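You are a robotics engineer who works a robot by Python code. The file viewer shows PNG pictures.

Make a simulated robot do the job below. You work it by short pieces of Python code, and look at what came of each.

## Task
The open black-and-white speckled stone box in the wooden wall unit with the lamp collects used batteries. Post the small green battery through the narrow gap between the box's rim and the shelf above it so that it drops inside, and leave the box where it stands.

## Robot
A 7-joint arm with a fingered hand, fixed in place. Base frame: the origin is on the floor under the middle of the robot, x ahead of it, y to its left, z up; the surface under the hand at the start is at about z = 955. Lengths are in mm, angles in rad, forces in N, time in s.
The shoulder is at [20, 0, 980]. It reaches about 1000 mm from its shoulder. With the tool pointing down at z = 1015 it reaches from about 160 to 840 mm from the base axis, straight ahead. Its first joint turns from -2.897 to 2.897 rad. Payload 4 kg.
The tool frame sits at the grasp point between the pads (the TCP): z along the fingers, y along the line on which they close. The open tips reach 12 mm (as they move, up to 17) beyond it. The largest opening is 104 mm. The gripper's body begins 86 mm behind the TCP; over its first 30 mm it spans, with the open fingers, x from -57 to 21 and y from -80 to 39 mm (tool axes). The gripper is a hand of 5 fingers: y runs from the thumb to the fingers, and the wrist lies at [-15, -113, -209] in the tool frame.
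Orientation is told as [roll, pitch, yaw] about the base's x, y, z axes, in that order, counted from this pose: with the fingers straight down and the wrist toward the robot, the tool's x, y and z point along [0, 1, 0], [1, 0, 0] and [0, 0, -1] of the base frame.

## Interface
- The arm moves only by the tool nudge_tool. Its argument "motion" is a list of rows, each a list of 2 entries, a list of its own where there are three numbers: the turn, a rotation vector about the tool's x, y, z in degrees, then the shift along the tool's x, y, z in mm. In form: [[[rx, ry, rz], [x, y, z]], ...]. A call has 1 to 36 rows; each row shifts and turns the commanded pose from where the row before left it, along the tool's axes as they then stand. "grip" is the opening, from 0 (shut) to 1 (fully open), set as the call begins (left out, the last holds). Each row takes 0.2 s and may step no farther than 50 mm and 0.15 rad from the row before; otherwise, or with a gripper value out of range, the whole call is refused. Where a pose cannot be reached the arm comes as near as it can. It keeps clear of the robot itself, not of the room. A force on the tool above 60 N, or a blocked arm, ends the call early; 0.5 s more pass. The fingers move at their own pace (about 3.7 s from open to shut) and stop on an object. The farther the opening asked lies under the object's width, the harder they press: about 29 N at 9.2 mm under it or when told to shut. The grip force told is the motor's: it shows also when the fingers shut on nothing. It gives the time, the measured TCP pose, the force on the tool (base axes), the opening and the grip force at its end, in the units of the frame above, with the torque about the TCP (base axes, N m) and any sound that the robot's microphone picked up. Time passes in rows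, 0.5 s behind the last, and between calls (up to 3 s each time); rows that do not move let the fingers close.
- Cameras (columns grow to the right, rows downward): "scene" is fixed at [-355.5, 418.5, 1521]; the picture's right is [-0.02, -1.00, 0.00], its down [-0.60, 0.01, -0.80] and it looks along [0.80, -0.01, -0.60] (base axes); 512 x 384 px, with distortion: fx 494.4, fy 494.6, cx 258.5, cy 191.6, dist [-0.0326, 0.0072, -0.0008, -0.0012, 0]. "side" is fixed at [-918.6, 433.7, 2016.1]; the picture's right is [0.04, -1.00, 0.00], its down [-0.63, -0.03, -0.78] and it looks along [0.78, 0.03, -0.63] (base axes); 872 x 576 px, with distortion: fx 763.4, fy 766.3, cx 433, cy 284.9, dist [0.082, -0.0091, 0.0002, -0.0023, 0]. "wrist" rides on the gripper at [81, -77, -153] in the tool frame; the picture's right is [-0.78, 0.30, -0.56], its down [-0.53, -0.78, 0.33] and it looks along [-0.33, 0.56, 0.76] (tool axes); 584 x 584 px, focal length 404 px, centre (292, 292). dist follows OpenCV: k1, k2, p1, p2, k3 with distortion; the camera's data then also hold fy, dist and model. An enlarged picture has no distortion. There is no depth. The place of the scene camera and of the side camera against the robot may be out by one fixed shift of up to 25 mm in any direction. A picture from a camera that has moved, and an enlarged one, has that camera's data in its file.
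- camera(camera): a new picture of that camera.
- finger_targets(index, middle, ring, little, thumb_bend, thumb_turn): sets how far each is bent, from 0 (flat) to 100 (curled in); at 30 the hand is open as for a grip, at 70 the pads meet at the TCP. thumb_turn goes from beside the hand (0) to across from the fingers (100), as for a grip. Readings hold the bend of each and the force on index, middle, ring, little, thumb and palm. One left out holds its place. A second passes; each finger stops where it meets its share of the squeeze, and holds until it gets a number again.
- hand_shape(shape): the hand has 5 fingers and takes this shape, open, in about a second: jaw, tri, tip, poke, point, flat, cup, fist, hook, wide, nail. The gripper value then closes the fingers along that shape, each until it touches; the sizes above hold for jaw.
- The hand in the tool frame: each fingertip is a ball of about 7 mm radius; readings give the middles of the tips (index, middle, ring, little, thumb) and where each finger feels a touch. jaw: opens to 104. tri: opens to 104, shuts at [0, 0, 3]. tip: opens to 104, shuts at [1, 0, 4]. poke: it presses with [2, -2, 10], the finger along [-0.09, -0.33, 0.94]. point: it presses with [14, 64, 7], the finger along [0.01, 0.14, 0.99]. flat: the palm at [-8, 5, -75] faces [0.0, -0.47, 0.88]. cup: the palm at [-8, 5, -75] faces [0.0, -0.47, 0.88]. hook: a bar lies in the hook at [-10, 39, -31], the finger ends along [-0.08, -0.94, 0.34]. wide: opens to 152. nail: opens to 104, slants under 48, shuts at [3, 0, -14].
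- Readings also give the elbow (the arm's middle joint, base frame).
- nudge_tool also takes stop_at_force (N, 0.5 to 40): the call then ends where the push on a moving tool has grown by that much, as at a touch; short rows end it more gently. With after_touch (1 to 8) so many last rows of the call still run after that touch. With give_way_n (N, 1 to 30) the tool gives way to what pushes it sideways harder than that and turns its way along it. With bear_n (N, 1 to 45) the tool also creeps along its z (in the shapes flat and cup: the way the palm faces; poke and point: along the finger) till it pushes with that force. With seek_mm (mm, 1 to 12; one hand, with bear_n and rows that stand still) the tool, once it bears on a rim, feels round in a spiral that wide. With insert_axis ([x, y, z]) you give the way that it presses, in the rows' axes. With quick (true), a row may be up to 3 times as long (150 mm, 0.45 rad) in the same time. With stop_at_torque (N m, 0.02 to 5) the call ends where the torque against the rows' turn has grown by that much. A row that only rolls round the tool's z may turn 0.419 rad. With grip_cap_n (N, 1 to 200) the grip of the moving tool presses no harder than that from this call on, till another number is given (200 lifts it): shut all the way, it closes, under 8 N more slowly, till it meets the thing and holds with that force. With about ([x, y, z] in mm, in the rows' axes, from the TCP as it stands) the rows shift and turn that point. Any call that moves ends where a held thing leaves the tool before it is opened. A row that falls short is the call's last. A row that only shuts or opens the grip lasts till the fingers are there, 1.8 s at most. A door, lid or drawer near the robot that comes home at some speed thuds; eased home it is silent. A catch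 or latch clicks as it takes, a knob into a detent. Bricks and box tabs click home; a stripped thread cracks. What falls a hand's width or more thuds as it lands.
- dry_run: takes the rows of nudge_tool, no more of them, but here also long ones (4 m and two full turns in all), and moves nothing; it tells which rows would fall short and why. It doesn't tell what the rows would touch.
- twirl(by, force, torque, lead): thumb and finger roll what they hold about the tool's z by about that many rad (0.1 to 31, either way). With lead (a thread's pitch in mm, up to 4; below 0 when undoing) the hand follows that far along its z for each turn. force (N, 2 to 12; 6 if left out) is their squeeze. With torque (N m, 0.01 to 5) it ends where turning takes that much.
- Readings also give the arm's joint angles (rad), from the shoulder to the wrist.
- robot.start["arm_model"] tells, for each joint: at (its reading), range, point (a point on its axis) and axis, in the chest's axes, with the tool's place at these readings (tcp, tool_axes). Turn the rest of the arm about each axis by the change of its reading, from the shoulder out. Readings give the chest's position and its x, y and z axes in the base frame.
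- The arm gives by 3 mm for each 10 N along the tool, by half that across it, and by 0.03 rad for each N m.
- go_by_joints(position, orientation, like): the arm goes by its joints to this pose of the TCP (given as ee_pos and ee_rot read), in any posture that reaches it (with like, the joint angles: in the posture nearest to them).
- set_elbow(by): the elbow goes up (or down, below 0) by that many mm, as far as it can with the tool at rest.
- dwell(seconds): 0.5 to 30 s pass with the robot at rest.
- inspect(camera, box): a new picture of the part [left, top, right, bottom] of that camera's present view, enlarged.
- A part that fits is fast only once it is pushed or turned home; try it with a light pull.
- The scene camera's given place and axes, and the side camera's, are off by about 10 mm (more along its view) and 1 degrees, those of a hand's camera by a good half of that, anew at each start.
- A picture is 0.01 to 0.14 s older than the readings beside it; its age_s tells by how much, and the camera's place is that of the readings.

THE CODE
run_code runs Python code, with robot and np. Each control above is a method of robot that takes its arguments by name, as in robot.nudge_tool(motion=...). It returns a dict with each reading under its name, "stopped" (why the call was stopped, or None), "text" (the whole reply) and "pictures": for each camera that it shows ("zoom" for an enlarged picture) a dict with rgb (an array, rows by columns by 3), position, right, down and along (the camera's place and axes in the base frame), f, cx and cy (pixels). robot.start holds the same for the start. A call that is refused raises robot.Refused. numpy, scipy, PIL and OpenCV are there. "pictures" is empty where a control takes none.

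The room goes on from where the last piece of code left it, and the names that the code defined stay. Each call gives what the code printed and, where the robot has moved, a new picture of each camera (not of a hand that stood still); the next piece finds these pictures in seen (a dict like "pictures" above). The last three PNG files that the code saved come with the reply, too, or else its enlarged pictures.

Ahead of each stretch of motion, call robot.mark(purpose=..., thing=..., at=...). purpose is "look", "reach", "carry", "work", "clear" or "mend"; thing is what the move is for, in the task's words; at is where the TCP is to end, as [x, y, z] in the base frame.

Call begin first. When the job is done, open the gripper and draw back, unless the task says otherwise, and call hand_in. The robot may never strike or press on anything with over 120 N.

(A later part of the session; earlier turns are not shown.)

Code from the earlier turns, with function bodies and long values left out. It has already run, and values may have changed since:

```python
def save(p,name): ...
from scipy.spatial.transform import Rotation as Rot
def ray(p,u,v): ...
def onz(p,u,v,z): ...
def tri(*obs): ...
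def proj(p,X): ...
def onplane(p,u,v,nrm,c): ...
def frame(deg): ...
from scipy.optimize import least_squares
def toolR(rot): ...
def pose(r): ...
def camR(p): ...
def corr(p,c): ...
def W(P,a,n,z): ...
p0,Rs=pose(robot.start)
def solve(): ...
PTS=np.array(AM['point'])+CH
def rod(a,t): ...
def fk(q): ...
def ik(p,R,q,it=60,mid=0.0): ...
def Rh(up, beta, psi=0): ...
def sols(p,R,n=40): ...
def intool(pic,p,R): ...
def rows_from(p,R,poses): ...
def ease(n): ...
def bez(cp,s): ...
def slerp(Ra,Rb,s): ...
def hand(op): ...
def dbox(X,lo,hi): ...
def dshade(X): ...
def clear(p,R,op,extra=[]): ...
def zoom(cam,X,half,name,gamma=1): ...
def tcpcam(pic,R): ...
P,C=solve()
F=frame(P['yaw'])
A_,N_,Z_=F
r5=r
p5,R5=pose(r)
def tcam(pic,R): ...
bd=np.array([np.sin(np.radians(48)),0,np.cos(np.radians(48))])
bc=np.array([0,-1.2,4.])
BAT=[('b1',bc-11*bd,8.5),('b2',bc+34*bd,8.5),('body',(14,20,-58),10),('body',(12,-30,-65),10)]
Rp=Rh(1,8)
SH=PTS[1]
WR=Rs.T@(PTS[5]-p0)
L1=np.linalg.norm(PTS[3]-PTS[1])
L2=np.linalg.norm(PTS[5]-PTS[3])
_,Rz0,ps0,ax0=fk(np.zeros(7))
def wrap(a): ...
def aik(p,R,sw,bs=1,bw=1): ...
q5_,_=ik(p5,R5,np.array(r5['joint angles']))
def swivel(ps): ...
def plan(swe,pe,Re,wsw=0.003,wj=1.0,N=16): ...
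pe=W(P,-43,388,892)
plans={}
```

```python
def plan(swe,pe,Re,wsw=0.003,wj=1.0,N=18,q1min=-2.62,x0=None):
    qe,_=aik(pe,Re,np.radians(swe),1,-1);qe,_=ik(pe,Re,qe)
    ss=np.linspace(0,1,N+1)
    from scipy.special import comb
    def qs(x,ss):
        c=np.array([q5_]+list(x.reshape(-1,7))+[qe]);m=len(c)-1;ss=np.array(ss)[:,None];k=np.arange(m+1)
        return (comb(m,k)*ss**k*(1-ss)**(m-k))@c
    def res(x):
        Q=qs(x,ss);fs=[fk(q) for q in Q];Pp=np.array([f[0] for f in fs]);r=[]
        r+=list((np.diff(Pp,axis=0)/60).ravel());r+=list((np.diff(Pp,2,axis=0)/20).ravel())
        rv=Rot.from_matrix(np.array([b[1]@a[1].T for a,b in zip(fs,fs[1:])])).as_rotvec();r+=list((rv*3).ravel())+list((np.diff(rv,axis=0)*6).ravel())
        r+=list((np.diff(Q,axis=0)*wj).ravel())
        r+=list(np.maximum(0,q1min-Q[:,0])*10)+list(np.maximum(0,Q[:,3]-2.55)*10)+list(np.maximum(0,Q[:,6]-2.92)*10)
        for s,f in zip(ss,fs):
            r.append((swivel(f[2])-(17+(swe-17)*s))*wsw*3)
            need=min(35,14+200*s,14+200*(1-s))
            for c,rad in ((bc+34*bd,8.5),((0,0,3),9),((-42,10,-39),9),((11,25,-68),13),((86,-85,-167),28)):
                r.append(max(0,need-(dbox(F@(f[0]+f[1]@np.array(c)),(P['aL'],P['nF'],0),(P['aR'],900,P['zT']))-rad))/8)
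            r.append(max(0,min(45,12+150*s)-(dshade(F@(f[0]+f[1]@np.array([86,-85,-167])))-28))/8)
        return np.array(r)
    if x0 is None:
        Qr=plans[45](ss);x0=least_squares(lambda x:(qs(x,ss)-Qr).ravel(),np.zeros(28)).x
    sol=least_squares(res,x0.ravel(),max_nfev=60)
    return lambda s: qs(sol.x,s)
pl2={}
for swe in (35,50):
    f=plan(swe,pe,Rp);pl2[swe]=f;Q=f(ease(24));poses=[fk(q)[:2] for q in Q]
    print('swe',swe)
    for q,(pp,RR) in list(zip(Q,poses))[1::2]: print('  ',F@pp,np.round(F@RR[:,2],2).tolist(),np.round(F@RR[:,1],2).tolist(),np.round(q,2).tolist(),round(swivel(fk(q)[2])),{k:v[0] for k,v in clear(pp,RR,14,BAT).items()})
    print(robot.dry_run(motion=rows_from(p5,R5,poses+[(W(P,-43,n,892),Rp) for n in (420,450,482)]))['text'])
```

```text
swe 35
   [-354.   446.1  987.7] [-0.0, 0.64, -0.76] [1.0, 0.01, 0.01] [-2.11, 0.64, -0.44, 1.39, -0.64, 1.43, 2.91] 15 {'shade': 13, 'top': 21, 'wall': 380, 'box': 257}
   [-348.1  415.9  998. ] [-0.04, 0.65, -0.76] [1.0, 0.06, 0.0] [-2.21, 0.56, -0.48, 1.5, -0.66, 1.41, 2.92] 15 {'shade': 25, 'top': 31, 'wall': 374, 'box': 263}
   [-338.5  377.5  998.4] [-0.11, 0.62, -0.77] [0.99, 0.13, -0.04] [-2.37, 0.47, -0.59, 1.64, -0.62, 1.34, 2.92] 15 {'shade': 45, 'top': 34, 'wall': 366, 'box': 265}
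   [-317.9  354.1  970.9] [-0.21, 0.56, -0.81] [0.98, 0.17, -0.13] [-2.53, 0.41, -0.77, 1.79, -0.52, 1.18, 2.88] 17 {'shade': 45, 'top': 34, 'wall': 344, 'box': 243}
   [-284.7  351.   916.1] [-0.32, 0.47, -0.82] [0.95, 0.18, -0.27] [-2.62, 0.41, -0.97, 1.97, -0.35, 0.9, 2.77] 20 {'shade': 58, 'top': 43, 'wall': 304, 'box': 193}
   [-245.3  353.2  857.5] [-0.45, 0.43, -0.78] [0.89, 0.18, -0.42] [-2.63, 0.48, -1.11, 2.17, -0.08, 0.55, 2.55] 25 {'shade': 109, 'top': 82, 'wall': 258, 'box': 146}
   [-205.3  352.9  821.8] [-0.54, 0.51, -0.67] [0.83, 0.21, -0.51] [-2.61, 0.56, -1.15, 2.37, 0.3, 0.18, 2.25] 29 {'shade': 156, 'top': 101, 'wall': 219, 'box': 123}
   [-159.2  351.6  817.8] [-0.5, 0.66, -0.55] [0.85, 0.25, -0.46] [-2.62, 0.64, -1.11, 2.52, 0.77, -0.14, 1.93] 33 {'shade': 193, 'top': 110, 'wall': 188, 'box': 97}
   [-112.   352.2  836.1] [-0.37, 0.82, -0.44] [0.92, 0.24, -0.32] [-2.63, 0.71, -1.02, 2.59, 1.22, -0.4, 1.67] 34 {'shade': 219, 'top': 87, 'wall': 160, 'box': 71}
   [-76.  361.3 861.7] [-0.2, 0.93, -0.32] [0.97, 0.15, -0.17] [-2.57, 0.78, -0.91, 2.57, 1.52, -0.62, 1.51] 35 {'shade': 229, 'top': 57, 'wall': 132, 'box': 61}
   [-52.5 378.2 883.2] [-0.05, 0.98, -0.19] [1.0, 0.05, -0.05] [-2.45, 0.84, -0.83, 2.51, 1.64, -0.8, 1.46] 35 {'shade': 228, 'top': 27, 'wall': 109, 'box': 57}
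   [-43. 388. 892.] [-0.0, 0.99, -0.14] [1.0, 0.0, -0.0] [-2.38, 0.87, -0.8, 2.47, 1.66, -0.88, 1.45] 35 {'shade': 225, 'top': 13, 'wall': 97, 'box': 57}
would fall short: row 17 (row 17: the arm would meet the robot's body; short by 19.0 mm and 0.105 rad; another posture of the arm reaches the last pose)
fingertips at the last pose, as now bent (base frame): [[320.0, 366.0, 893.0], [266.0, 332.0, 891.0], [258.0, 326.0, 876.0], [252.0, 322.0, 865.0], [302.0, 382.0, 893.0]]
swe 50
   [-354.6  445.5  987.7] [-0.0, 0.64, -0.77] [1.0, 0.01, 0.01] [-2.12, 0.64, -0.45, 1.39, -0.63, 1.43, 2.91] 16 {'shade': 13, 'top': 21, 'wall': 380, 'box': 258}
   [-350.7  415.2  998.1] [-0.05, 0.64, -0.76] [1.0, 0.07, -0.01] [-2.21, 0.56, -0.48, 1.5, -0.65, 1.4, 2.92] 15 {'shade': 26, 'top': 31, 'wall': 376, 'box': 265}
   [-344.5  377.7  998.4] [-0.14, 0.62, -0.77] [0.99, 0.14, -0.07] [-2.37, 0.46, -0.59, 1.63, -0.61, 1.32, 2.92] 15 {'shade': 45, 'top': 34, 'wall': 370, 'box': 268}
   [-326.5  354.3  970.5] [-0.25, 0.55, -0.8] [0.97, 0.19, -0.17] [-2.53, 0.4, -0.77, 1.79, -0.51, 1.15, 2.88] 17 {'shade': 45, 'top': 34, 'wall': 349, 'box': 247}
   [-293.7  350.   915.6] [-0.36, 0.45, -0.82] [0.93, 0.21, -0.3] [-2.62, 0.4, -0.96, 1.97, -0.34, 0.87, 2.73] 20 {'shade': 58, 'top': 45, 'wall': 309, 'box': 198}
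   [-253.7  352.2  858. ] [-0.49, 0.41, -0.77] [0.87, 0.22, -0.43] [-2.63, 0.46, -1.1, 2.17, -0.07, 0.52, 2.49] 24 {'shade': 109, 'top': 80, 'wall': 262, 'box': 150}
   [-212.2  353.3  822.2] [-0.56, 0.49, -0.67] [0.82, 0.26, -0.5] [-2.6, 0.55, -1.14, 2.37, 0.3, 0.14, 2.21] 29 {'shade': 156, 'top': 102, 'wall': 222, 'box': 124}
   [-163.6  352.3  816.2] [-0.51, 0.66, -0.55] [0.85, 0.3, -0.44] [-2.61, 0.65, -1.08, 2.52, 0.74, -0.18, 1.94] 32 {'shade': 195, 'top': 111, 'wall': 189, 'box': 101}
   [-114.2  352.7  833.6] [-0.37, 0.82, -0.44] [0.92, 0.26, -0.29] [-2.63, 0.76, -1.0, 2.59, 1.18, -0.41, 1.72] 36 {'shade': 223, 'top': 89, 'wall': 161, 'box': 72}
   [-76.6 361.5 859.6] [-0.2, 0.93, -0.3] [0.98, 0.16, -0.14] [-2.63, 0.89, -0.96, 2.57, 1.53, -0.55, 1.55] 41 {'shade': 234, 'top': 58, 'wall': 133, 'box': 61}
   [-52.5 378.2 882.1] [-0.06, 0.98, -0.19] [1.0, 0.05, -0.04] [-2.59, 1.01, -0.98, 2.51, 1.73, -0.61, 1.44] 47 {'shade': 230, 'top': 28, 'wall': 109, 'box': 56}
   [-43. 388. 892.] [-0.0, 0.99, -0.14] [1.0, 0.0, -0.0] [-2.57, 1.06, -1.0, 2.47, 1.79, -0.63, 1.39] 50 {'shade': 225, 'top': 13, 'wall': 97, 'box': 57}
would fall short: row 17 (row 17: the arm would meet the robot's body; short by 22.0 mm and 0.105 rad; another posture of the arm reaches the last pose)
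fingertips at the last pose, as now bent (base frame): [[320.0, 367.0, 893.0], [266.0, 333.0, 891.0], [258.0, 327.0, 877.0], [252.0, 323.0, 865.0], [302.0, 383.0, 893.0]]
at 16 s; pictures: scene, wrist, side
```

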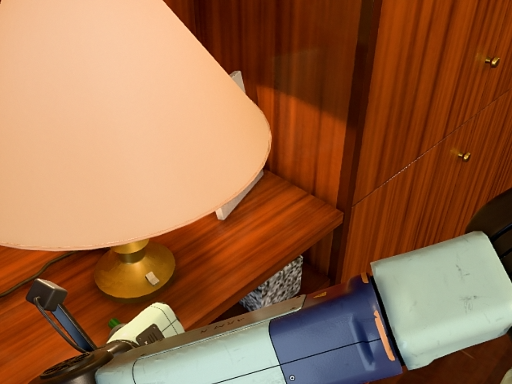

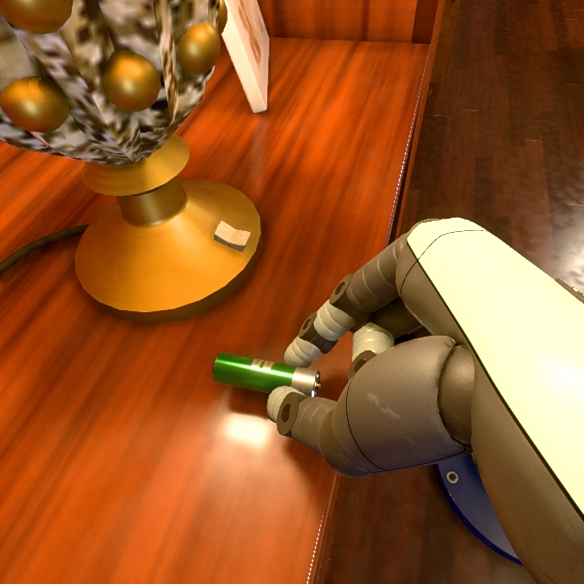

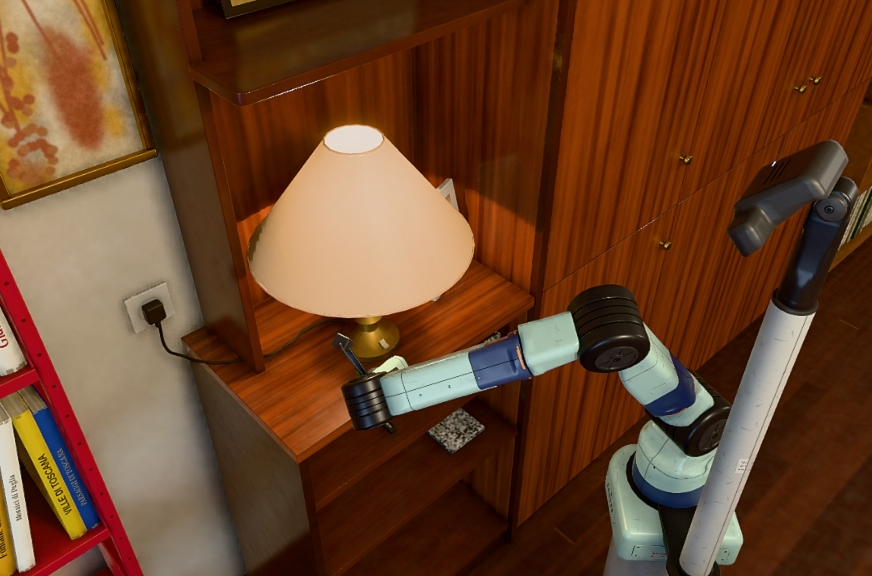

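```python
from scipy.special import comb
def dfurn(X):
    return min(dbox(X,(P['aL'],P['nF'],P['zT']-P['th']),(P['aR'],900,P['zT'])),dbox(X,(P['aL'],P['nS'],0),(P['aR'],900,P['zS']+10)),dbox(X,(P['aL'],P['nBR']-12,0),(P['aR'],900,P['zT'])))
def plan(swe,pe,Re,init,wsw=0.003,wj=1.0,N=18,q1min=-2.6,q4max=2.42):
    qe,_=aik(pe,Re,np.radians(swe),1,-1);qe,_=ik(pe,Re,qe)
    ss=np.linspace(0,1,N+1)
    def qs(x,ss):
        c=np.array([q5_]+list(x.reshape(-1,7))+[qe]);m=len(c)-1;ss=np.array(ss)[:,None];k=np.arange(m+1)
        return (comb(m,k)*ss**k*(1-ss)**(m-k))@c
    def res(x):
        Q=qs(x,ss);fs=[fk(q) for q in Q];Pp=np.array([f[0] for f in fs]);r=[]
        r+=list((np.diff(Pp,axis=0)/45).ravel());r+=list((np.diff(Pp,2,axis=0)/20).ravel())
        rv=Rot.from_matrix(np.array([b[1]@a[1].T for a,b in zip(fs,fs[1:])])).as_rotvec();r+=list((rv*3).ravel())+list((np.diff(rv,axis=0)*6).ravel())
        r+=list((np.diff(Q,axis=0)*wj).ravel())
        r+=list(np.maximum(0,q1min-Q[:,0])*10)+list(np.maximum(0,Q[:,3]-q4max)*15)+list(np.maximum(0,Q[:,6]-2.92)*10)
        for s,f in zip(ss,fs):
            r.append((swivel(f[2])-(17+(swe-17)*s))*wsw*3)
            need=min(33,14+200*s,14+200*(1-s))
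            for c,rad in ((bc+34*bd,8.5),((0,0,3),9),((-42,10,-39),9),((11,25,-68),13),((86,-85,-167),28)):
                r.append(max(0,need-(dfurn(F@(f[0]+f[1]@np.array(c)))-rad))/8)
            r.append(max(0,min(45,12+150*s)-(dshade(F@(f[0]+f[1]@np.array([86,-85,-167])))-28))/8)
        return np.array(r)
    Qr=init(ss);x0=least_squares(lambda x:(qs(x,ss)-Qr).ravel(),np.zeros(28)).x
    sol=least_squares(res,x0.ravel(),max_nfev=60)
    return lambda s: qs(sol.x,s)
Rp=Rh(1,6,-10);pe=W(P,-58,390,892)
pl3={}
for swe in (30,45):
    f=plan(swe,pe,Rp,pl2[35]);pl3[swe]=f;Q=f(ease(24));poses=[fk(q)[:2] for q in Q]
    print('swe',swe)
    for q,(pp,RR) in list(zip(Q,poses))[1::2]: print('  ',F@pp,np.round(F@RR[:,2],2).tolist(),np.round(F@RR[:,1],2).tolist(),np.round(q,2).tolist(),round(swivel(fk(q)[2])),{k:v[0] for k,v in clear(pp,RR,14,BAT).items()})
    for nn in (20,24,30):
        poses=[fk(q)[:2] for q in f(ease(nn))]
        print(nn,robot.dry_run(motion=rows_from(p5,R5,poses+[(W(P,-58+(n-390)*.12,n,892),Rp) for n in (420,450,482)]))['text'].split('\n')[0])
```

```text
swe 30
   [-356.5  445.   986.9] [-0.03, 0.64, -0.77] [1.0, 0.03, -0.01] [-2.1, 0.62, -0.42, 1.41, -0.65, 1.41, 2.91] 14 {'shade': 13, 'top': 20, 'wall': 380, 'box': 258}
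   [-359.   415.1  996.2] [-0.14, 0.63, -0.76] [0.99, 0.15, -0.05] [-2.18, 0.51, -0.43, 1.54, -0.69, 1.32, 2.93] 12 {'shade': 27, 'top': 29, 'wall': 376, 'box': 266}
   [-362.5  381.   995.5] [-0.3, 0.59, -0.75] [0.94, 0.3, -0.14] [-2.35, 0.39, -0.55, 1.71, -0.69, 1.14, 2.92] 12 {'shade': 48, 'top': 32, 'wall': 372, 'box': 272}
   [-355.   359.7  969.5] [-0.47, 0.48, -0.74] [0.87, 0.4, -0.29] [-2.53, 0.31, -0.75, 1.88, -0.6, 0.89, 2.85] 13 {'shade': 46, 'top': 32, 'wall': 355, 'box': 256}
   [-333.4  352.6  925.1] [-0.61, 0.36, -0.71] [0.78, 0.42, -0.46] [-2.61, 0.3, -0.95, 2.05, -0.38, 0.59, 2.65] 15 {'shade': 52, 'top': 41, 'wall': 325, 'box': 211}
   [-304.2  355.3  884.3] [-0.71, 0.33, -0.63] [0.71, 0.4, -0.58] [-2.59, 0.34, -1.05, 2.2, 0.0, 0.29, 2.32] 18 {'shade': 90, 'top': 59, 'wall': 290, 'box': 168}
   [-266.4  366.2  857.3] [-0.71, 0.45, -0.54] [0.7, 0.4, -0.59] [-2.56, 0.43, -1.07, 2.34, 0.53, 0.02, 1.91] 22 {'shade': 129, 'top': 71, 'wall': 255, 'box': 137}
   [-215.1  375.3  846.6] [-0.58, 0.66, -0.48] [0.8, 0.36, -0.48] [-2.58, 0.55, -1.03, 2.42, 1.11, -0.22, 1.53] 27 {'shade': 161, 'top': 73, 'wall': 219, 'box': 111}
   [-159.5  376.8  854.5] [-0.35, 0.84, -0.41] [0.92, 0.24, -0.31] [-2.61, 0.67, -0.97, 2.44, 1.6, -0.47, 1.28] 31 {'shade': 187, 'top': 60, 'wall': 190, 'box': 78}
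   [-109.7  377.7  871.5] [-0.09, 0.95, -0.29] [0.99, 0.05, -0.15] [-2.55, 0.77, -0.87, 2.41, 1.88, -0.72, 1.19] 32 {'shade': 204, 'top': 39, 'wall': 158, 'box': 50}
   [-72.7 384.5 886.3] [0.1, 0.98, -0.16] [0.99, -0.11, -0.04] [-2.4, 0.83, -0.75, 2.35, 1.95, -0.95, 1.21] 31 {'shade': 211, 'top': 20, 'wall': 130, 'box': 55}
   [-58. 390. 892.] [0.17, 0.98, -0.1] [0.98, -0.17, -0.0] [-2.31, 0.85, -0.7, 2.32, 1.94, -1.04, 1.24] 30 {'shade': 213, 'top': 12, 'wall': 116, 'box': 57}
20 would fall short: row 14 (row 14: the arm would meet the robot's body; short by 30.0 mm and 0.157 rad; another posture of the arm reaches the last pose)
24 would fall short: row 16 (row 16: the arm would meet the robot's body; short by 8.0 mm and 0.035 rad; another posture of the arm reaches the last pose)
30 would fall short: row 20 (row 20: the arm would meet the robot's body; short by 10.0 mm and 0.052 rad; another posture of the arm reaches the last pose)
swe 45
   [-356.3  444.6  987. ] [-0.02, 0.64, -0.77] [1.0, 0.02, -0.0] [-2.1, 0.63, -0.42, 1.4, -0.65, 1.43, 2.91] 14 {'shade': 14, 'top': 20, 'wall': 381, 'box': 258}
   [-358.3  414.   996.6] [-0.1, 0.63, -0.77] [0.99, 0.12, -0.03] [-2.17, 0.53, -0.41, 1.52, -0.69, 1.37, 2.93] 12 {'shade': 29, 'top': 29, 'wall': 379, 'box': 268}
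   [-360.9  379.   995.8] [-0.24, 0.6, -0.76] [0.96, 0.25, -0.11] [-2.33, 0.42, -0.52, 1.67, -0.67, 1.22, 2.92] 13 {'shade': 49, 'top': 32, 'wall': 376, 'box': 274}
   [-352.   358.   968.4] [-0.4, 0.5, -0.77] [0.91, 0.33, -0.25] [-2.51, 0.35, -0.73, 1.83, -0.55, 0.99, 2.84] 14 {'shade': 46, 'top': 32, 'wall': 359, 'box': 257}
   [-328.9  353.2  921. ] [-0.54, 0.38, -0.75] [0.84, 0.35, -0.42] [-2.61, 0.35, -0.95, 2.0, -0.32, 0.69, 2.65] 17 {'shade': 53, 'top': 41, 'wall': 326, 'box': 214}
   [-298.8  357.2  875.7] [-0.65, 0.35, -0.67] [0.76, 0.35, -0.55] [-2.6, 0.4, -1.07, 2.17, 0.03, 0.37, 2.34] 21 {'shade': 95, 'top': 65, 'wall': 289, 'box': 167}
   [-262.   366.8  845.9] [-0.68, 0.46, -0.57] [0.73, 0.36, -0.58] [-2.57, 0.49, -1.08, 2.32, 0.51, 0.06, 1.97] 25 {'shade': 136, 'top': 81, 'wall': 253, 'box': 136}
   [-211.4  375.1  835.5] [-0.56, 0.66, -0.49] [0.81, 0.34, -0.47] [-2.57, 0.6, -1.02, 2.42, 1.06, -0.21, 1.61] 29 {'shade': 170, 'top': 84, 'wall': 217, 'box': 109}
   [-155.   376.9  845.1] [-0.34, 0.85, -0.41] [0.93, 0.23, -0.3] [-2.61, 0.73, -0.96, 2.45, 1.57, -0.44, 1.35] 33 {'shade': 196, 'top': 69, 'wall': 187, 'box': 74}
   [-107.1  378.1  865.6] [-0.09, 0.96, -0.28] [0.99, 0.05, -0.15] [-2.61, 0.86, -0.93, 2.41, 1.92, -0.64, 1.19] 39 {'shade': 210, 'top': 44, 'wall': 156, 'box': 47}
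   [-72.4 384.9 884.2] [0.1, 0.98, -0.16] [0.99, -0.11, -0.04] [-2.55, 0.98, -0.93, 2.35, 2.09, -0.77, 1.12] 43 {'shade': 213, 'top': 22, 'wall': 129, 'box': 53}
   [-58. 390. 892.] [0.17, 0.98, -0.1] [0.98, -0.17, -0.0] [-2.51, 1.02, -0.93, 2.32, 2.13, -0.82, 1.1] 45 {'shade': 213, 'top': 12, 'wall': 116, 'box': 57}
20 would fall short: row 14 (row 14: the arm would meet the robot's body; short by 22.0 mm and 0.122 rad; another posture of the arm reaches the last pose)
24 would fall short: row 17 (row 17: the arm would meet the robot's body; short by 27.0 mm and 0.14 rad; another posture of the arm reaches the last pose)
30 would fall short: row 21 (row 21: the arm would meet the robot's body; short by 23.0 mm and 0.122 rad; another posture of the arm reaches the last pose)
at 16 s; pictures: scene, wrist, side
```

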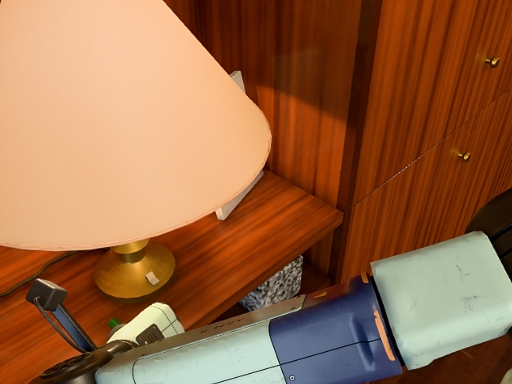

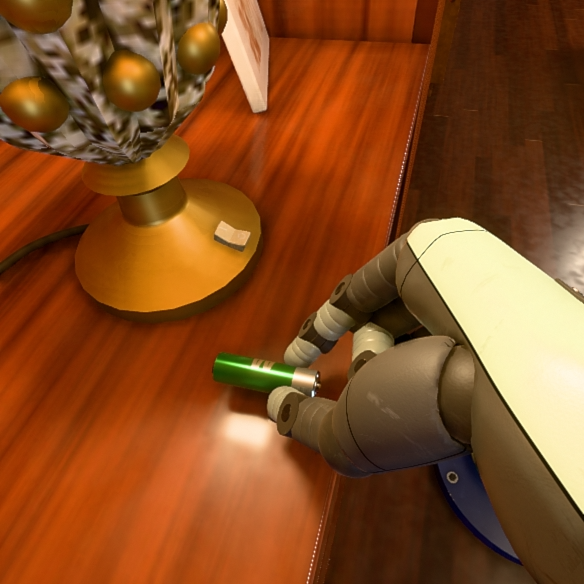

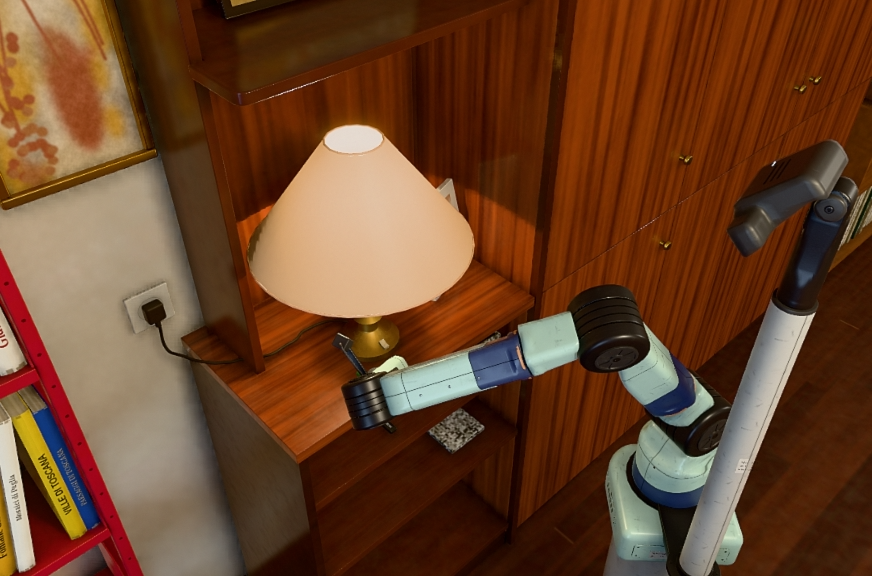

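```python
def plan(swp,pe,Re,init,wsw=0.02,wj=1.0,N=18,q1min=-2.6,q4max=2.45):
    qe,_=aik(pe,Re,np.radians(swp[-1]),1,-1);qe,_=ik(pe,Re,qe)
    ss=np.linspace(0,1,N+1)
    def qs(x,ss):
        c=np.array([q5_]+list(x.reshape(-1,7))+[qe]);m=len(c)-1;ss=np.array(ss)[:,None];k=np.arange(m+1)
        return (comb(m,k)*ss**k*(1-ss)**(m-k))@c
    def res(x):
        Q=qs(x,ss);fs=[fk(q) for q in Q];Pp=np.array([f[0] for f in fs]);r=[]
        r+=list((np.diff(Pp,axis=0)/45).ravel());r+=list((np.diff(Pp,2,axis=0)/20).ravel())
        rv=Rot.from_matrix(np.array([b[1]@a[1].T for a,b in zip(fs,fs[1:])])).as_rotvec();r+=list((rv*3).ravel())+list((np.diff(rv,axis=0)*6).ravel())
        r+=list((np.diff(Q,axis=0)*wj).ravel())
        r+=list(np.maximum(0,q1min-Q[:,0])*10)+list(np.maximum(0,Q[:,3]-q4max)*15)+list(np.maximum(0,Q[:,6]-2.92)*10)
        for s,f in zip(ss,fs):
            r.append((swivel(f[2])-np.interp(s,[0,.2,.6,1],[17,17,swp[0],swp[1]]))*wsw*3)
            need=min(33,14+200*s,14+200*(1-s))
            for c,rad in ((bc+34*bd,8.5),((0,0,3),9),((-42,10,-39),9),((11,25,-68),13),((86,-85,-167),28)):
                r.append(max(0,need-(dfurn(F@(f[0]+f[1]@np.array(c)))-rad))/8)
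            r.append(max(0,min(45,12+150*s)-(dshade(F@(f[0]+f[1]@np.array([86,-85,-167])))-28))/8)
        return np.array(r)
    Qr=init(ss);x0=least_squares(lambda x:(qs(x,ss)-Qr).ravel(),np.zeros(28)).x
    sol=least_squares(res,x0.ravel(),max_nfev=30)
    return lambda s: qs(sol.x,s)
import time
t=time.time();pl4={}
def tryplan(f,ns=(22,26,32)):
    Q=f(np.linspace(0,1,101));i=np.abs(Q[:,5]).argmin();print('  cross',F@fk(Q[i])[0],np.round(Q[i],2).tolist(),round(swivel(fk(Q[i])[2])))
    for nn in ns:
        poses=[fk(q)[:2] for q in f(ease(nn))]
        print('  ',nn,robot.dry_run(motion=rows_from(p5,R5,poses+[(W(P,-58+(n-390)*.12,n,892),Rp) for n in (420,450,482)]))['text'].split('\n')[0][:130])
for swp,q1m in (((10,20),-2.6),((18,25),-2.6),((35,40),-2.7),((45,45),-2.75),((55,50),-2.8)):
    f=plan(swp,pe,Rp,pl3[45],q1min=q1m);pl4[swp]=f;print(swp,time.time()-t);tryplan(f)
```

```text
(10, 20) 2.4991796016693115
  cross [-274.1  361.2  880.5] [-2.45, 0.26, -0.98, 2.35, 0.38, 0.0, 1.94] 13
   22 would fall short: row 15, 16, 17, 18, 19, 20, 21, 22, 23, 24, 25 (row 15: the arm would meet the robot's body; short by 31.0 mm an
   26 would fall short: row 18 (row 18: the arm would meet the robot's body; short by 18.0 mm and 0.087 rad; another posture of the arm 
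   32 would fall short: row 22 (row 22: the arm would meet the robot's body; short by 16.0 mm and 0.087 rad; another posture of the arm 
(18, 25) 7.062445640563965
  cross [-255.   368.2  863.4] [-2.54, 0.38, -1.07, 2.36, 0.56, 0.0, 1.88] 19
   22 every row is in reach
   26 would fall short: row 18 (row 18: the arm would meet the robot's body; short by 24.0 mm and 0.122 rad; another posture of the arm 
   32 would fall short: row 22 (row 22: the arm would meet the robot's body; short by 19.0 mm and 0.105 rad; another posture of the arm 
(35, 40) 11.463143348693848
  cross [-204.2  375.   841.8] [-2.7, 0.68, -1.23, 2.4, 0.89, 0.01, 1.77] 37
   22 would fall short: row 15 (row 15: the arm would meet the robot's body; short by 14.0 mm and 0.07 rad; another posture of the arm r
   26 would fall short: row 18 (row 18: the arm would meet the robot's body; short by 20.0 mm and 0.105 rad; another posture of the arm 
   32 would fall short: row 22 (row 22: the arm would meet the robot's body; short by 17.0 mm and 0.087 rad; another posture of the arm 
(45, 45) 15.970761775970459
  cross [-176.7  375.8  838.9] [-2.75, 0.85, -1.26, 2.43, 1.11, -0.0, 1.66] 46
   22 would fall short: row 15, 16, 17, 18, 19, 20, 21, 22, 23, 24, 25 (row 15: the arm would meet the robot's body; short by 18.0 mm an
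   26 would fall short: row 18, 19, 20, 21, 22, 23, 24, 25, 26 (row 18: the arm would meet the robot's body; short by 21.0 mm and 0.105 
   32 would fall short: row 21, 22, 23, 24, 25, 26, 27, 28, 29, 30, 31 (row 21: the arm would meet the robot's body; short by 4.0 mm and
(55, 50) 20.653815031051636
  cross [-156.2  376.2  841. ] [-2.8, 1.0, -1.27, 2.46, 1.29, -0.01, 1.6] 54
   22 would fall short: row 14, 15, 16, 17, 18, 19, 20, 21, 22 (row 14: the arm would meet the robot's body; short by 11.0 mm and 0.052 
   26 would fall short: row 17, 18, 19, 20, 21, 22, 23, 24, 25 (row 17: the arm would meet the robot's body; short by 16.0 mm and 0.087 
   32 would fall short: row 21, 22, 23, 24, 25, 26, 27, 28, 29, 30, 31 (row 21: the arm would meet the robot's body; short by 15.0 mm an
at 16 s; pictures: scene, wrist, side
```

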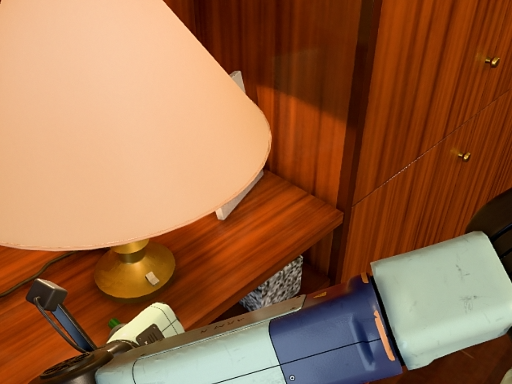

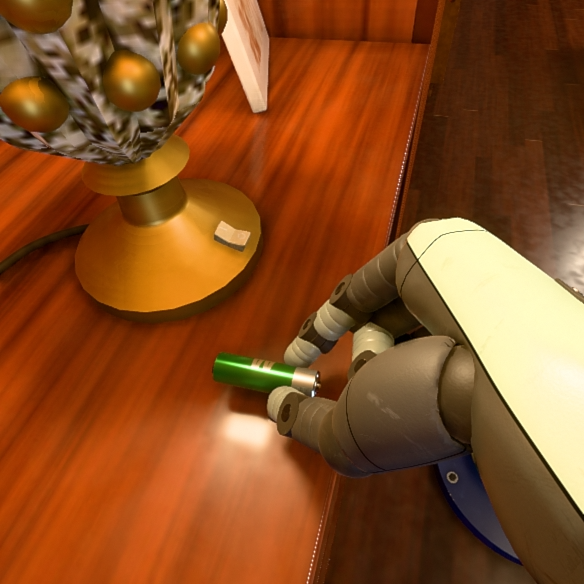

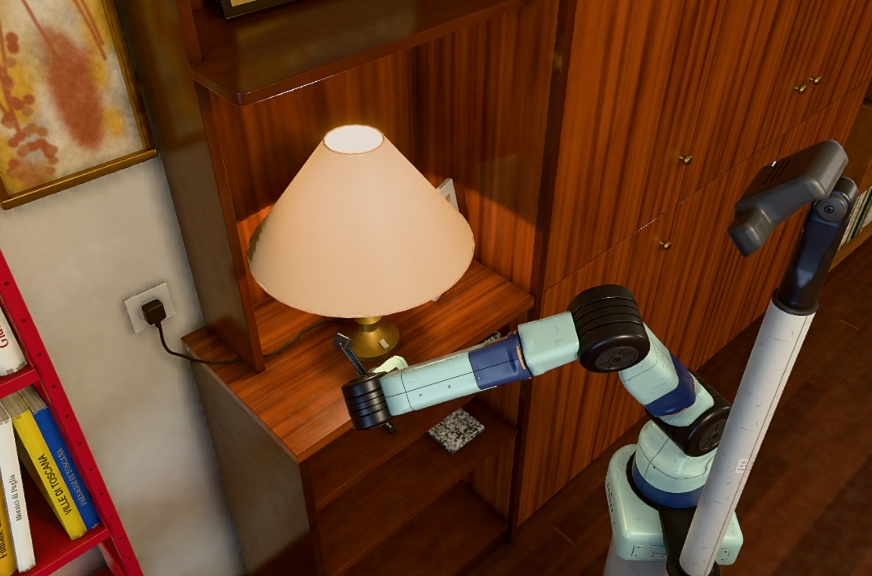

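```python
def minsw(pp,RR,lim=2.95):
    for sw in range(0,125,2):
        q,e=aik(pp,RR,np.radians(sw))
        if 0<q[6]<=lim: return sw,np.round(q,2).tolist()
cands={}
for psi in (-15,-22,-30):
    Rp=Rh(1,7,psi);a0=-50-90*np.tan(np.radians(-psi))*0.8;pe=W(P,a0,392,892)
    cp=[p5,W(P,-352,360,1010),W(P,-290,355,1000),W(P,-190,370,880),W(P,a0-25,372,892),pe]
    print('psi',psi)
    for nn in (18,22,28):
        poses=[(bez(cp,s),Rh(1,50+(7-50)*np.clip((s-.15)/.85,0,1),psi*np.sin(min(1,s/0.6)*np.pi/2))@slerp(Rh(1,50).T@R5,np.eye(3),s)) for s in ease(nn)]
        cands[psi,nn]=poses
        if nn==22:
            for pp,RR in poses[1::2]: print('  ',F@pp,minsw(pp,RR),{k:v for k,v in clear(pp,RR,14,BAT).items() if k!='wall'})
        print('  ',nn,robot.dry_run(motion=rows_from(p5,R5,poses+[(pe+(W(P,-50,482,892)-pe)*s,Rp) for s in (.33,.66,1)]))['text'].split('\n')[0][:150])
    print(minsw(W(P,-50,480,892),Rp),clear(W(P,-50,480,892),Rp,14,BAT))
```

```text
psi -15
   18 would fall short: row 11, 12, 13, 14, 15, 16 (row 11: the arm would meet the robot's body; short by 30.0 mm and 0.052 rad; another posture of the arm 
   [-356.6  445.4  985.7] (14, [-2.08, 0.65, -0.39, 1.36, -0.64, 1.48, 2.94]) {'shade': (15, 'cam'), 'top': (19, 'b2'), 'box': (259, 'm')}
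   [-351.   420.7  991.4] (18, [-2.19, 0.64, -0.52, 1.39, -0.56, 1.5, 2.94]) {'shade': (21, 'cam'), 'top': (24, 'b2'), 'box': (264, 'm')}
   [-334.9  394.6  992.4] (26, [-2.38, 0.67, -0.75, 1.46, -0.45, 1.49, 2.95]) {'shade': (31, 'cam'), 'top': (26, 'b2'), 'box': (257, 'it')}
   [-304.2  376.3  981.4] (42, [-2.63, 0.81, -1.11, 1.59, -0.27, 1.39, 2.93]) {'shade': (50, 'cam'), 'top': (25, 'b2'), 'box': (229, 'b2')}
   [-259.2  368.2  957.7] (56, [-2.76, 1.0, -1.32, 1.76, -0.12, 1.25, 2.92]) {'shade': (75, 'cam'), 'top': (19, 'b2'), 'box': (183, 'b2')}
   [-205.9  368.2  929. ] (66, [-2.82, 1.18, -1.4, 1.93, -0.02, 1.09, 2.95]) {'shade': (109, 'cam'), 'top': (19, 'b2'), 'box': (129, 'b2')}
   [-153.7  372.3  906.2] (76, [-2.84, 1.37, -1.43, 2.08, 0.11, 0.92, 2.95]) {'shade': (145, 'cam'), 'top': (19, 'b2'), 'box': (84, 'b2')}
   [-111.8  378.2  894.8] (84, [-2.84, 1.53, -1.42, 2.17, 0.23, 0.79, 2.95]) {'shade': (172, 'cam'), 'top': (20, 'b2'), 'box': (62, 'b2')}
   [-85.1 384.5 891.9] (92, [-2.83, 1.68, -1.43, 2.22, 0.36, 0.73, 2.91]) {'shade': (189, 'cam'), 'top': (17, 'b2'), 'box': (58, 'b2')}
   [-72.6 389.8 892. ] (96, [-2.82, 1.76, -1.42, 2.24, 0.41, 0.7, 2.92]) {'shade': (198, 'cam'), 'top': (13, 'b2'), 'box': (56, 'b2')}
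   [-69.3 392.  892. ] (98, [-2.82, 1.79, -1.42, 2.24, 0.45, 0.7, 2.92]) {'shade': (201, 'cam'), 'top': (11, 'b2'), 'box': (55, 'b2')}
   22 would fall short: row 13, 14, 15, 16, 17, 18, 19, 20 (row 13: the arm would meet the robot's body; short by 17.0 mm and 0.035 rad; another posture of 
   28 would fall short: row 17, 18, 19, 20, 21, 22, 23, 24, 25, 26 (row 17: the arm would meet the robot's body; short by 23.0 mm and 0.052 rad; another pos
(96, [-2.52, 1.76, -1.45, 2.09, 0.4, 0.54, 2.93]) {'shade': (175, 'cam'), 'top': (9, 'b2'), 'wall': (94, 'm'), 'box': (9, 'r')}
psi -22
   18 would fall short: row 12, 13, 14, 15, 16 (row 12: the arm would meet the robot's body; short by 25.0 mm and 0.052 rad; another posture of the arm reac
   [-356.6  445.4  985.7] (14, [-2.08, 0.65, -0.39, 1.36, -0.64, 1.48, 2.94]) {'shade': (14, 'cam'), 'top': (19, 'b2'), 'box': (260, 'm')}
   [-351.   420.7  991.4] (20, [-2.21, 0.67, -0.56, 1.37, -0.53, 1.51, 2.94]) {'shade': (20, 'cam'), 'top': (24, 'b2'), 'box': (265, 'it')}
   [-335.   394.6  992.4] (30, [-2.4, 0.72, -0.82, 1.42, -0.37, 1.52, 2.93]) {'shade': (29, 'cam'), 'top': (26, 'b2'), 'box': (256, 'b2')}
   [-304.5  376.3  981.4] (44, [-2.59, 0.85, -1.11, 1.54, -0.22, 1.47, 2.94]) {'shade': (46, 'cam'), 'top': (25, 'b2'), 'box': (227, 'b2')}
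   [-260.4  368.2  957.7] (58, [-2.71, 1.04, -1.32, 1.68, -0.07, 1.37, 2.94]) {'shade': (69, 'cam'), 'top': (20, 'b2'), 'box': (181, 'b2')}
   [-208.7  368.2  929. ] (70, [-2.76, 1.24, -1.42, 1.84, 0.06, 1.23, 2.92]) {'shade': (103, 'cam'), 'top': (21, 'b2'), 'box': (129, 'b2')}
   [-158.8  372.3  906.2] (78, [-2.78, 1.41, -1.44, 1.98, 0.15, 1.07, 2.95]) {'shade': (138, 'cam'), 'top': (20, 'b2'), 'box': (85, 'b2')}
   [-119.3  378.2  894.8] (86, [-2.79, 1.56, -1.45, 2.07, 0.25, 0.97, 2.95]) {'shade': (164, 'cam'), 'top': (21, 'b2'), 'box': (63, 'b2')}
   [-94.3 384.5 891.9] (94, [-2.78, 1.71, -1.46, 2.12, 0.36, 0.91, 2.92]) {'shade': (180, 'cam'), 'top': (18, 'b2'), 'box': (58, 'b2')}
   [-82.3 389.8 892. ] (98, [-2.77, 1.79, -1.46, 2.13, 0.41, 0.89, 2.93]) {'shade': (188, 'cam'), 'top': (14, 'b2'), 'box': (57, 'b2')}
   [-79.1 392.  892. ] (100, [-2.77, 1.82, -1.47, 2.13, 0.43, 0.89, 2.92]) {'shade': (191, 'cam'), 'top': (12, 'b2'), 'box': (56, 'b2')}
   22 would fall short: row 14, 15, 16, 17, 18, 19, 20 (row 14: the arm would meet the robot's body; short by 4.0 mm and 0.017 rad; another posture of the a
   28 would fall short: row 18, 19, 20, 21, 22, 23, 24, 25, 26 (row 18: the arm would meet the robot's body; short by 8.0 mm and 0.017 rad; another posture 
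(98, [-2.48, 1.79, -1.49, 2.0, 0.4, 0.72, 2.93]) {'shade': (173, 'cam'), 'top': (9, 'b2'), 'wall': (99, 'm'), 'box': (8, 'r')}
psi -30
   18 every row is in reach
   [-356.6  445.4  985.7] (14, [-2.07, 0.66, -0.39, 1.35, -0.64, 1.49, 2.95]) {'shade': (14, 'cam'), 'top': (19, 'b2'), 'box': (260, 'm')}
   [-351.   420.7  991.4] (20, [-2.2, 0.68, -0.55, 1.35, -0.52, 1.54, 2.95]) {'shade': (19, 'cam'), 'top': (24, 'b2'), 'box': (265, 'it')}
   [-335.   394.6  992.4] (32, [-2.38, 0.75, -0.84, 1.38, -0.33, 1.57, 2.94]) {'shade': (25, 'cam'), 'top': (26, 'b2'), 'box': (254, 'b2')}
   [-304.9  376.3  981.4] (48, [-2.56, 0.91, -1.15, 1.47, -0.14, 1.55, 2.94]) {'shade': (40, 'cam'), 'top': (25, 'b2'), 'box': (224, 'b2')}
   [-261.8  368.2  957.7] (62, [-2.64, 1.11, -1.34, 1.59, 0.01, 1.49, 2.93]) {'shade': (63, 'cam'), 'top': (22, 'b2'), 'box': (179, 'b2')}
   [-212.2  368.2  929. ] (72, [-2.69, 1.28, -1.42, 1.74, 0.11, 1.38, 2.94]) {'shade': (97, 'cam'), 'top': (23, 'b2'), 'box': (129, 'b2')}
   [-165.4  372.3  906.2] (82, [-2.71, 1.47, -1.47, 1.87, 0.21, 1.25, 2.93]) {'shade': (131, 'cam'), 'top': (22, 'b2'), 'box': (88, 'b2')}
   [-129.   378.2  894.8] (90, [-2.72, 1.62, -1.49, 1.95, 0.3, 1.16, 2.93]) {'shade': (156, 'cam'), 'top': (22, 'b2'), 'box': (65, 'b2')}
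   [-106.   384.5  891.9] (96, [-2.71, 1.74, -1.5, 1.99, 0.36, 1.11, 2.93]) {'shade': (172, 'cam'), 'top': (19, 'b2'), 'box': (60, 'b2')}
   [-94.7 389.8 892. ] (100, [-2.7, 1.81, -1.51, 2.01, 0.4, 1.09, 2.94]) {'shade': (180, 'cam'), 'top': (15, 'b2'), 'box': (58, 'b2')}
   [-91.6 392.  892. ] (102, [-2.7, 1.85, -1.52, 2.01, 0.42, 1.09, 2.93]) {'shade': (183, 'cam'), 'top': (13, 'b2'), 'box': (57, 'b2')}
   22 every row is in reach
   28 every row is in reach
(100, [-2.42, 1.81, -1.53, 1.9, 0.4, 0.92, 2.94]) {'shade': (173, 'cam'), 'top': (9, 'b2'), 'wall': (104, 'm'), 'box': (7, 'r')}
at 16 s; pictures: scene, wrist, side
```

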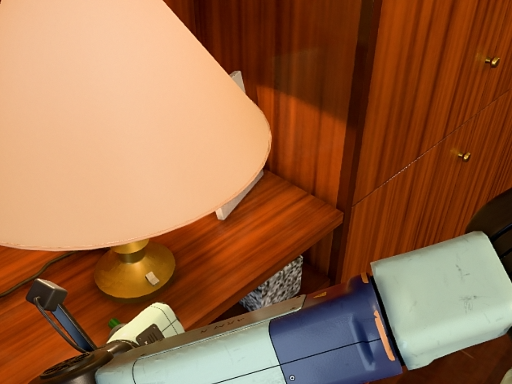

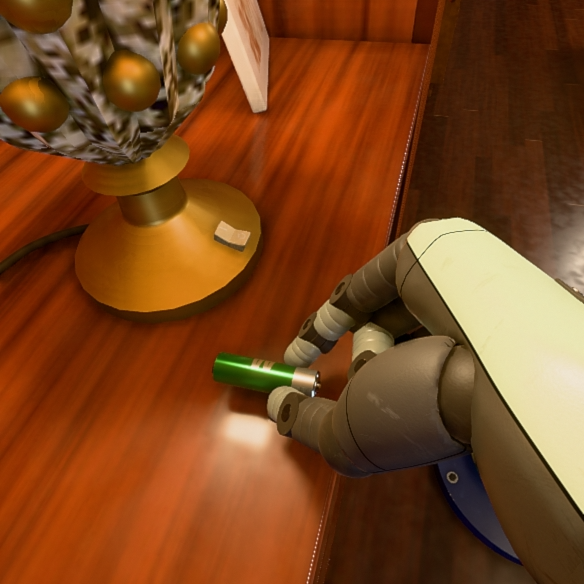

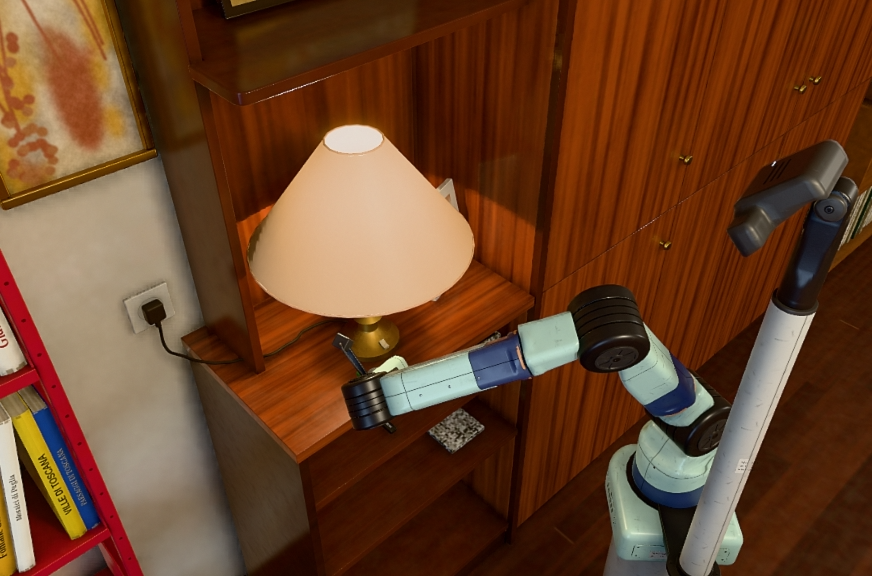

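```python
psi=-30;Rp=Rh(1,7,psi);pe=W(P,-88,392,892)
cp=[p5,W(P,-352,358,1010),W(P,-290,350,1000),W(P,-190,366,880),W(P,-113,372,892),pe]
sm=lambda t:(lambda t:t*t*(3-2*t))(np.clip(t,0,1))
poses=[(bez(cp,s),Rh(1,50+(7-50)*np.clip((s-.15)/.85,0,1),psi*sm(s/0.62))@slerp(Rh(1,50).T@R5,np.eye(3),s)) for s in ease(24)]
cl=[clear(pp,RR,14,BAT) for pp,RR in poses];print({k:min(c[k] for c in cl) for k in cl[0]})
rows=rows_from(p5,R5,poses)
txt=robot.dry_run(motion=rows)['text'];print(txt)
if txt.startswith('every row'):
    robot.mark(purpose='carry',thing='small green battery',at=[round(float(v),1) for v in pe])
    r=robot.nudge_tool(motion=rows);print(r['text'])
    r6=r;p6,R6=pose(r)
    c1=zoom('wrist',W(P,-60,440,880),150,'a3.png');pc6=tcpcam(c1,R6);print(F@p6,F@pc6,np.degrees(Rot.from_matrix(R6.T@Rp).as_rotvec()))
    c2=zoom('scene',W(P,-70,420,890),55,'a1.png');c3=zoom('side',W(P,-70,420,890),55,'a2.png')
```

```text
{'shade': (13, 'cam'), 'top': (13, 'b2'), 'wall': (142, 'b2'), 'box': (57, 'b2')}
every row is in reach
fingertips at the last pose, as now bent (base frame): [[221.0, 330.0, 893.0], [158.0, 327.0, 890.0], [148.0, 326.0, 875.0], [141.0, 325.0, 864.0], [214.0, 352.0, 893.0]]
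clock: 22.9
ee_pos: [213.4, 338.4, 892.1]
ee_rot: [1.448, -0.002, -1.304]
ft_force: [0.3, -0.2, 0.4]
moment: [0.01, 0.01, 0.01]
opening: 10.3
finger_force: 5.3
shape: tip
bend: [66.0, 100.0, 100.0, 100.0, 66.0, 100.0]
finger forces: [4.5, 0.0, 0.0, 0.0, 4.3, 0.1]
fingertips: [[1.7, 10.4, 3.6], [-8.7, -3.4, -57.6], [-25.1, -3.8, -65.4], [-36.6, -6.2, -70.1], [1.0, -13.4, 2.6]]
touch: [[0.7, 6.5, 4.1], -, -, -, [0.2, -6.8, 3.9]]
joint angles: [-2.71, 1.943, -1.571, 2.025, 0.525, 1.122, 2.841]
elbow: [-300.6, 147.3, 840.6]
joints allow a turn about the tool's z of: [0.873, 0.0]
chest position: [-1.0, 0.5, 979.8]
chest axes: [[1.0, 0.0, 0.0], [0.0, 1.0, 0.0], [0.0, 0.0, 1.0]]
[-87.3 390.4 892.1] [-86.2 391.7 891.5] [-0.1  0.   0.1]
at 23 s; pictures: scene, wrist, side, a3.png, a1.png, a2.png
```

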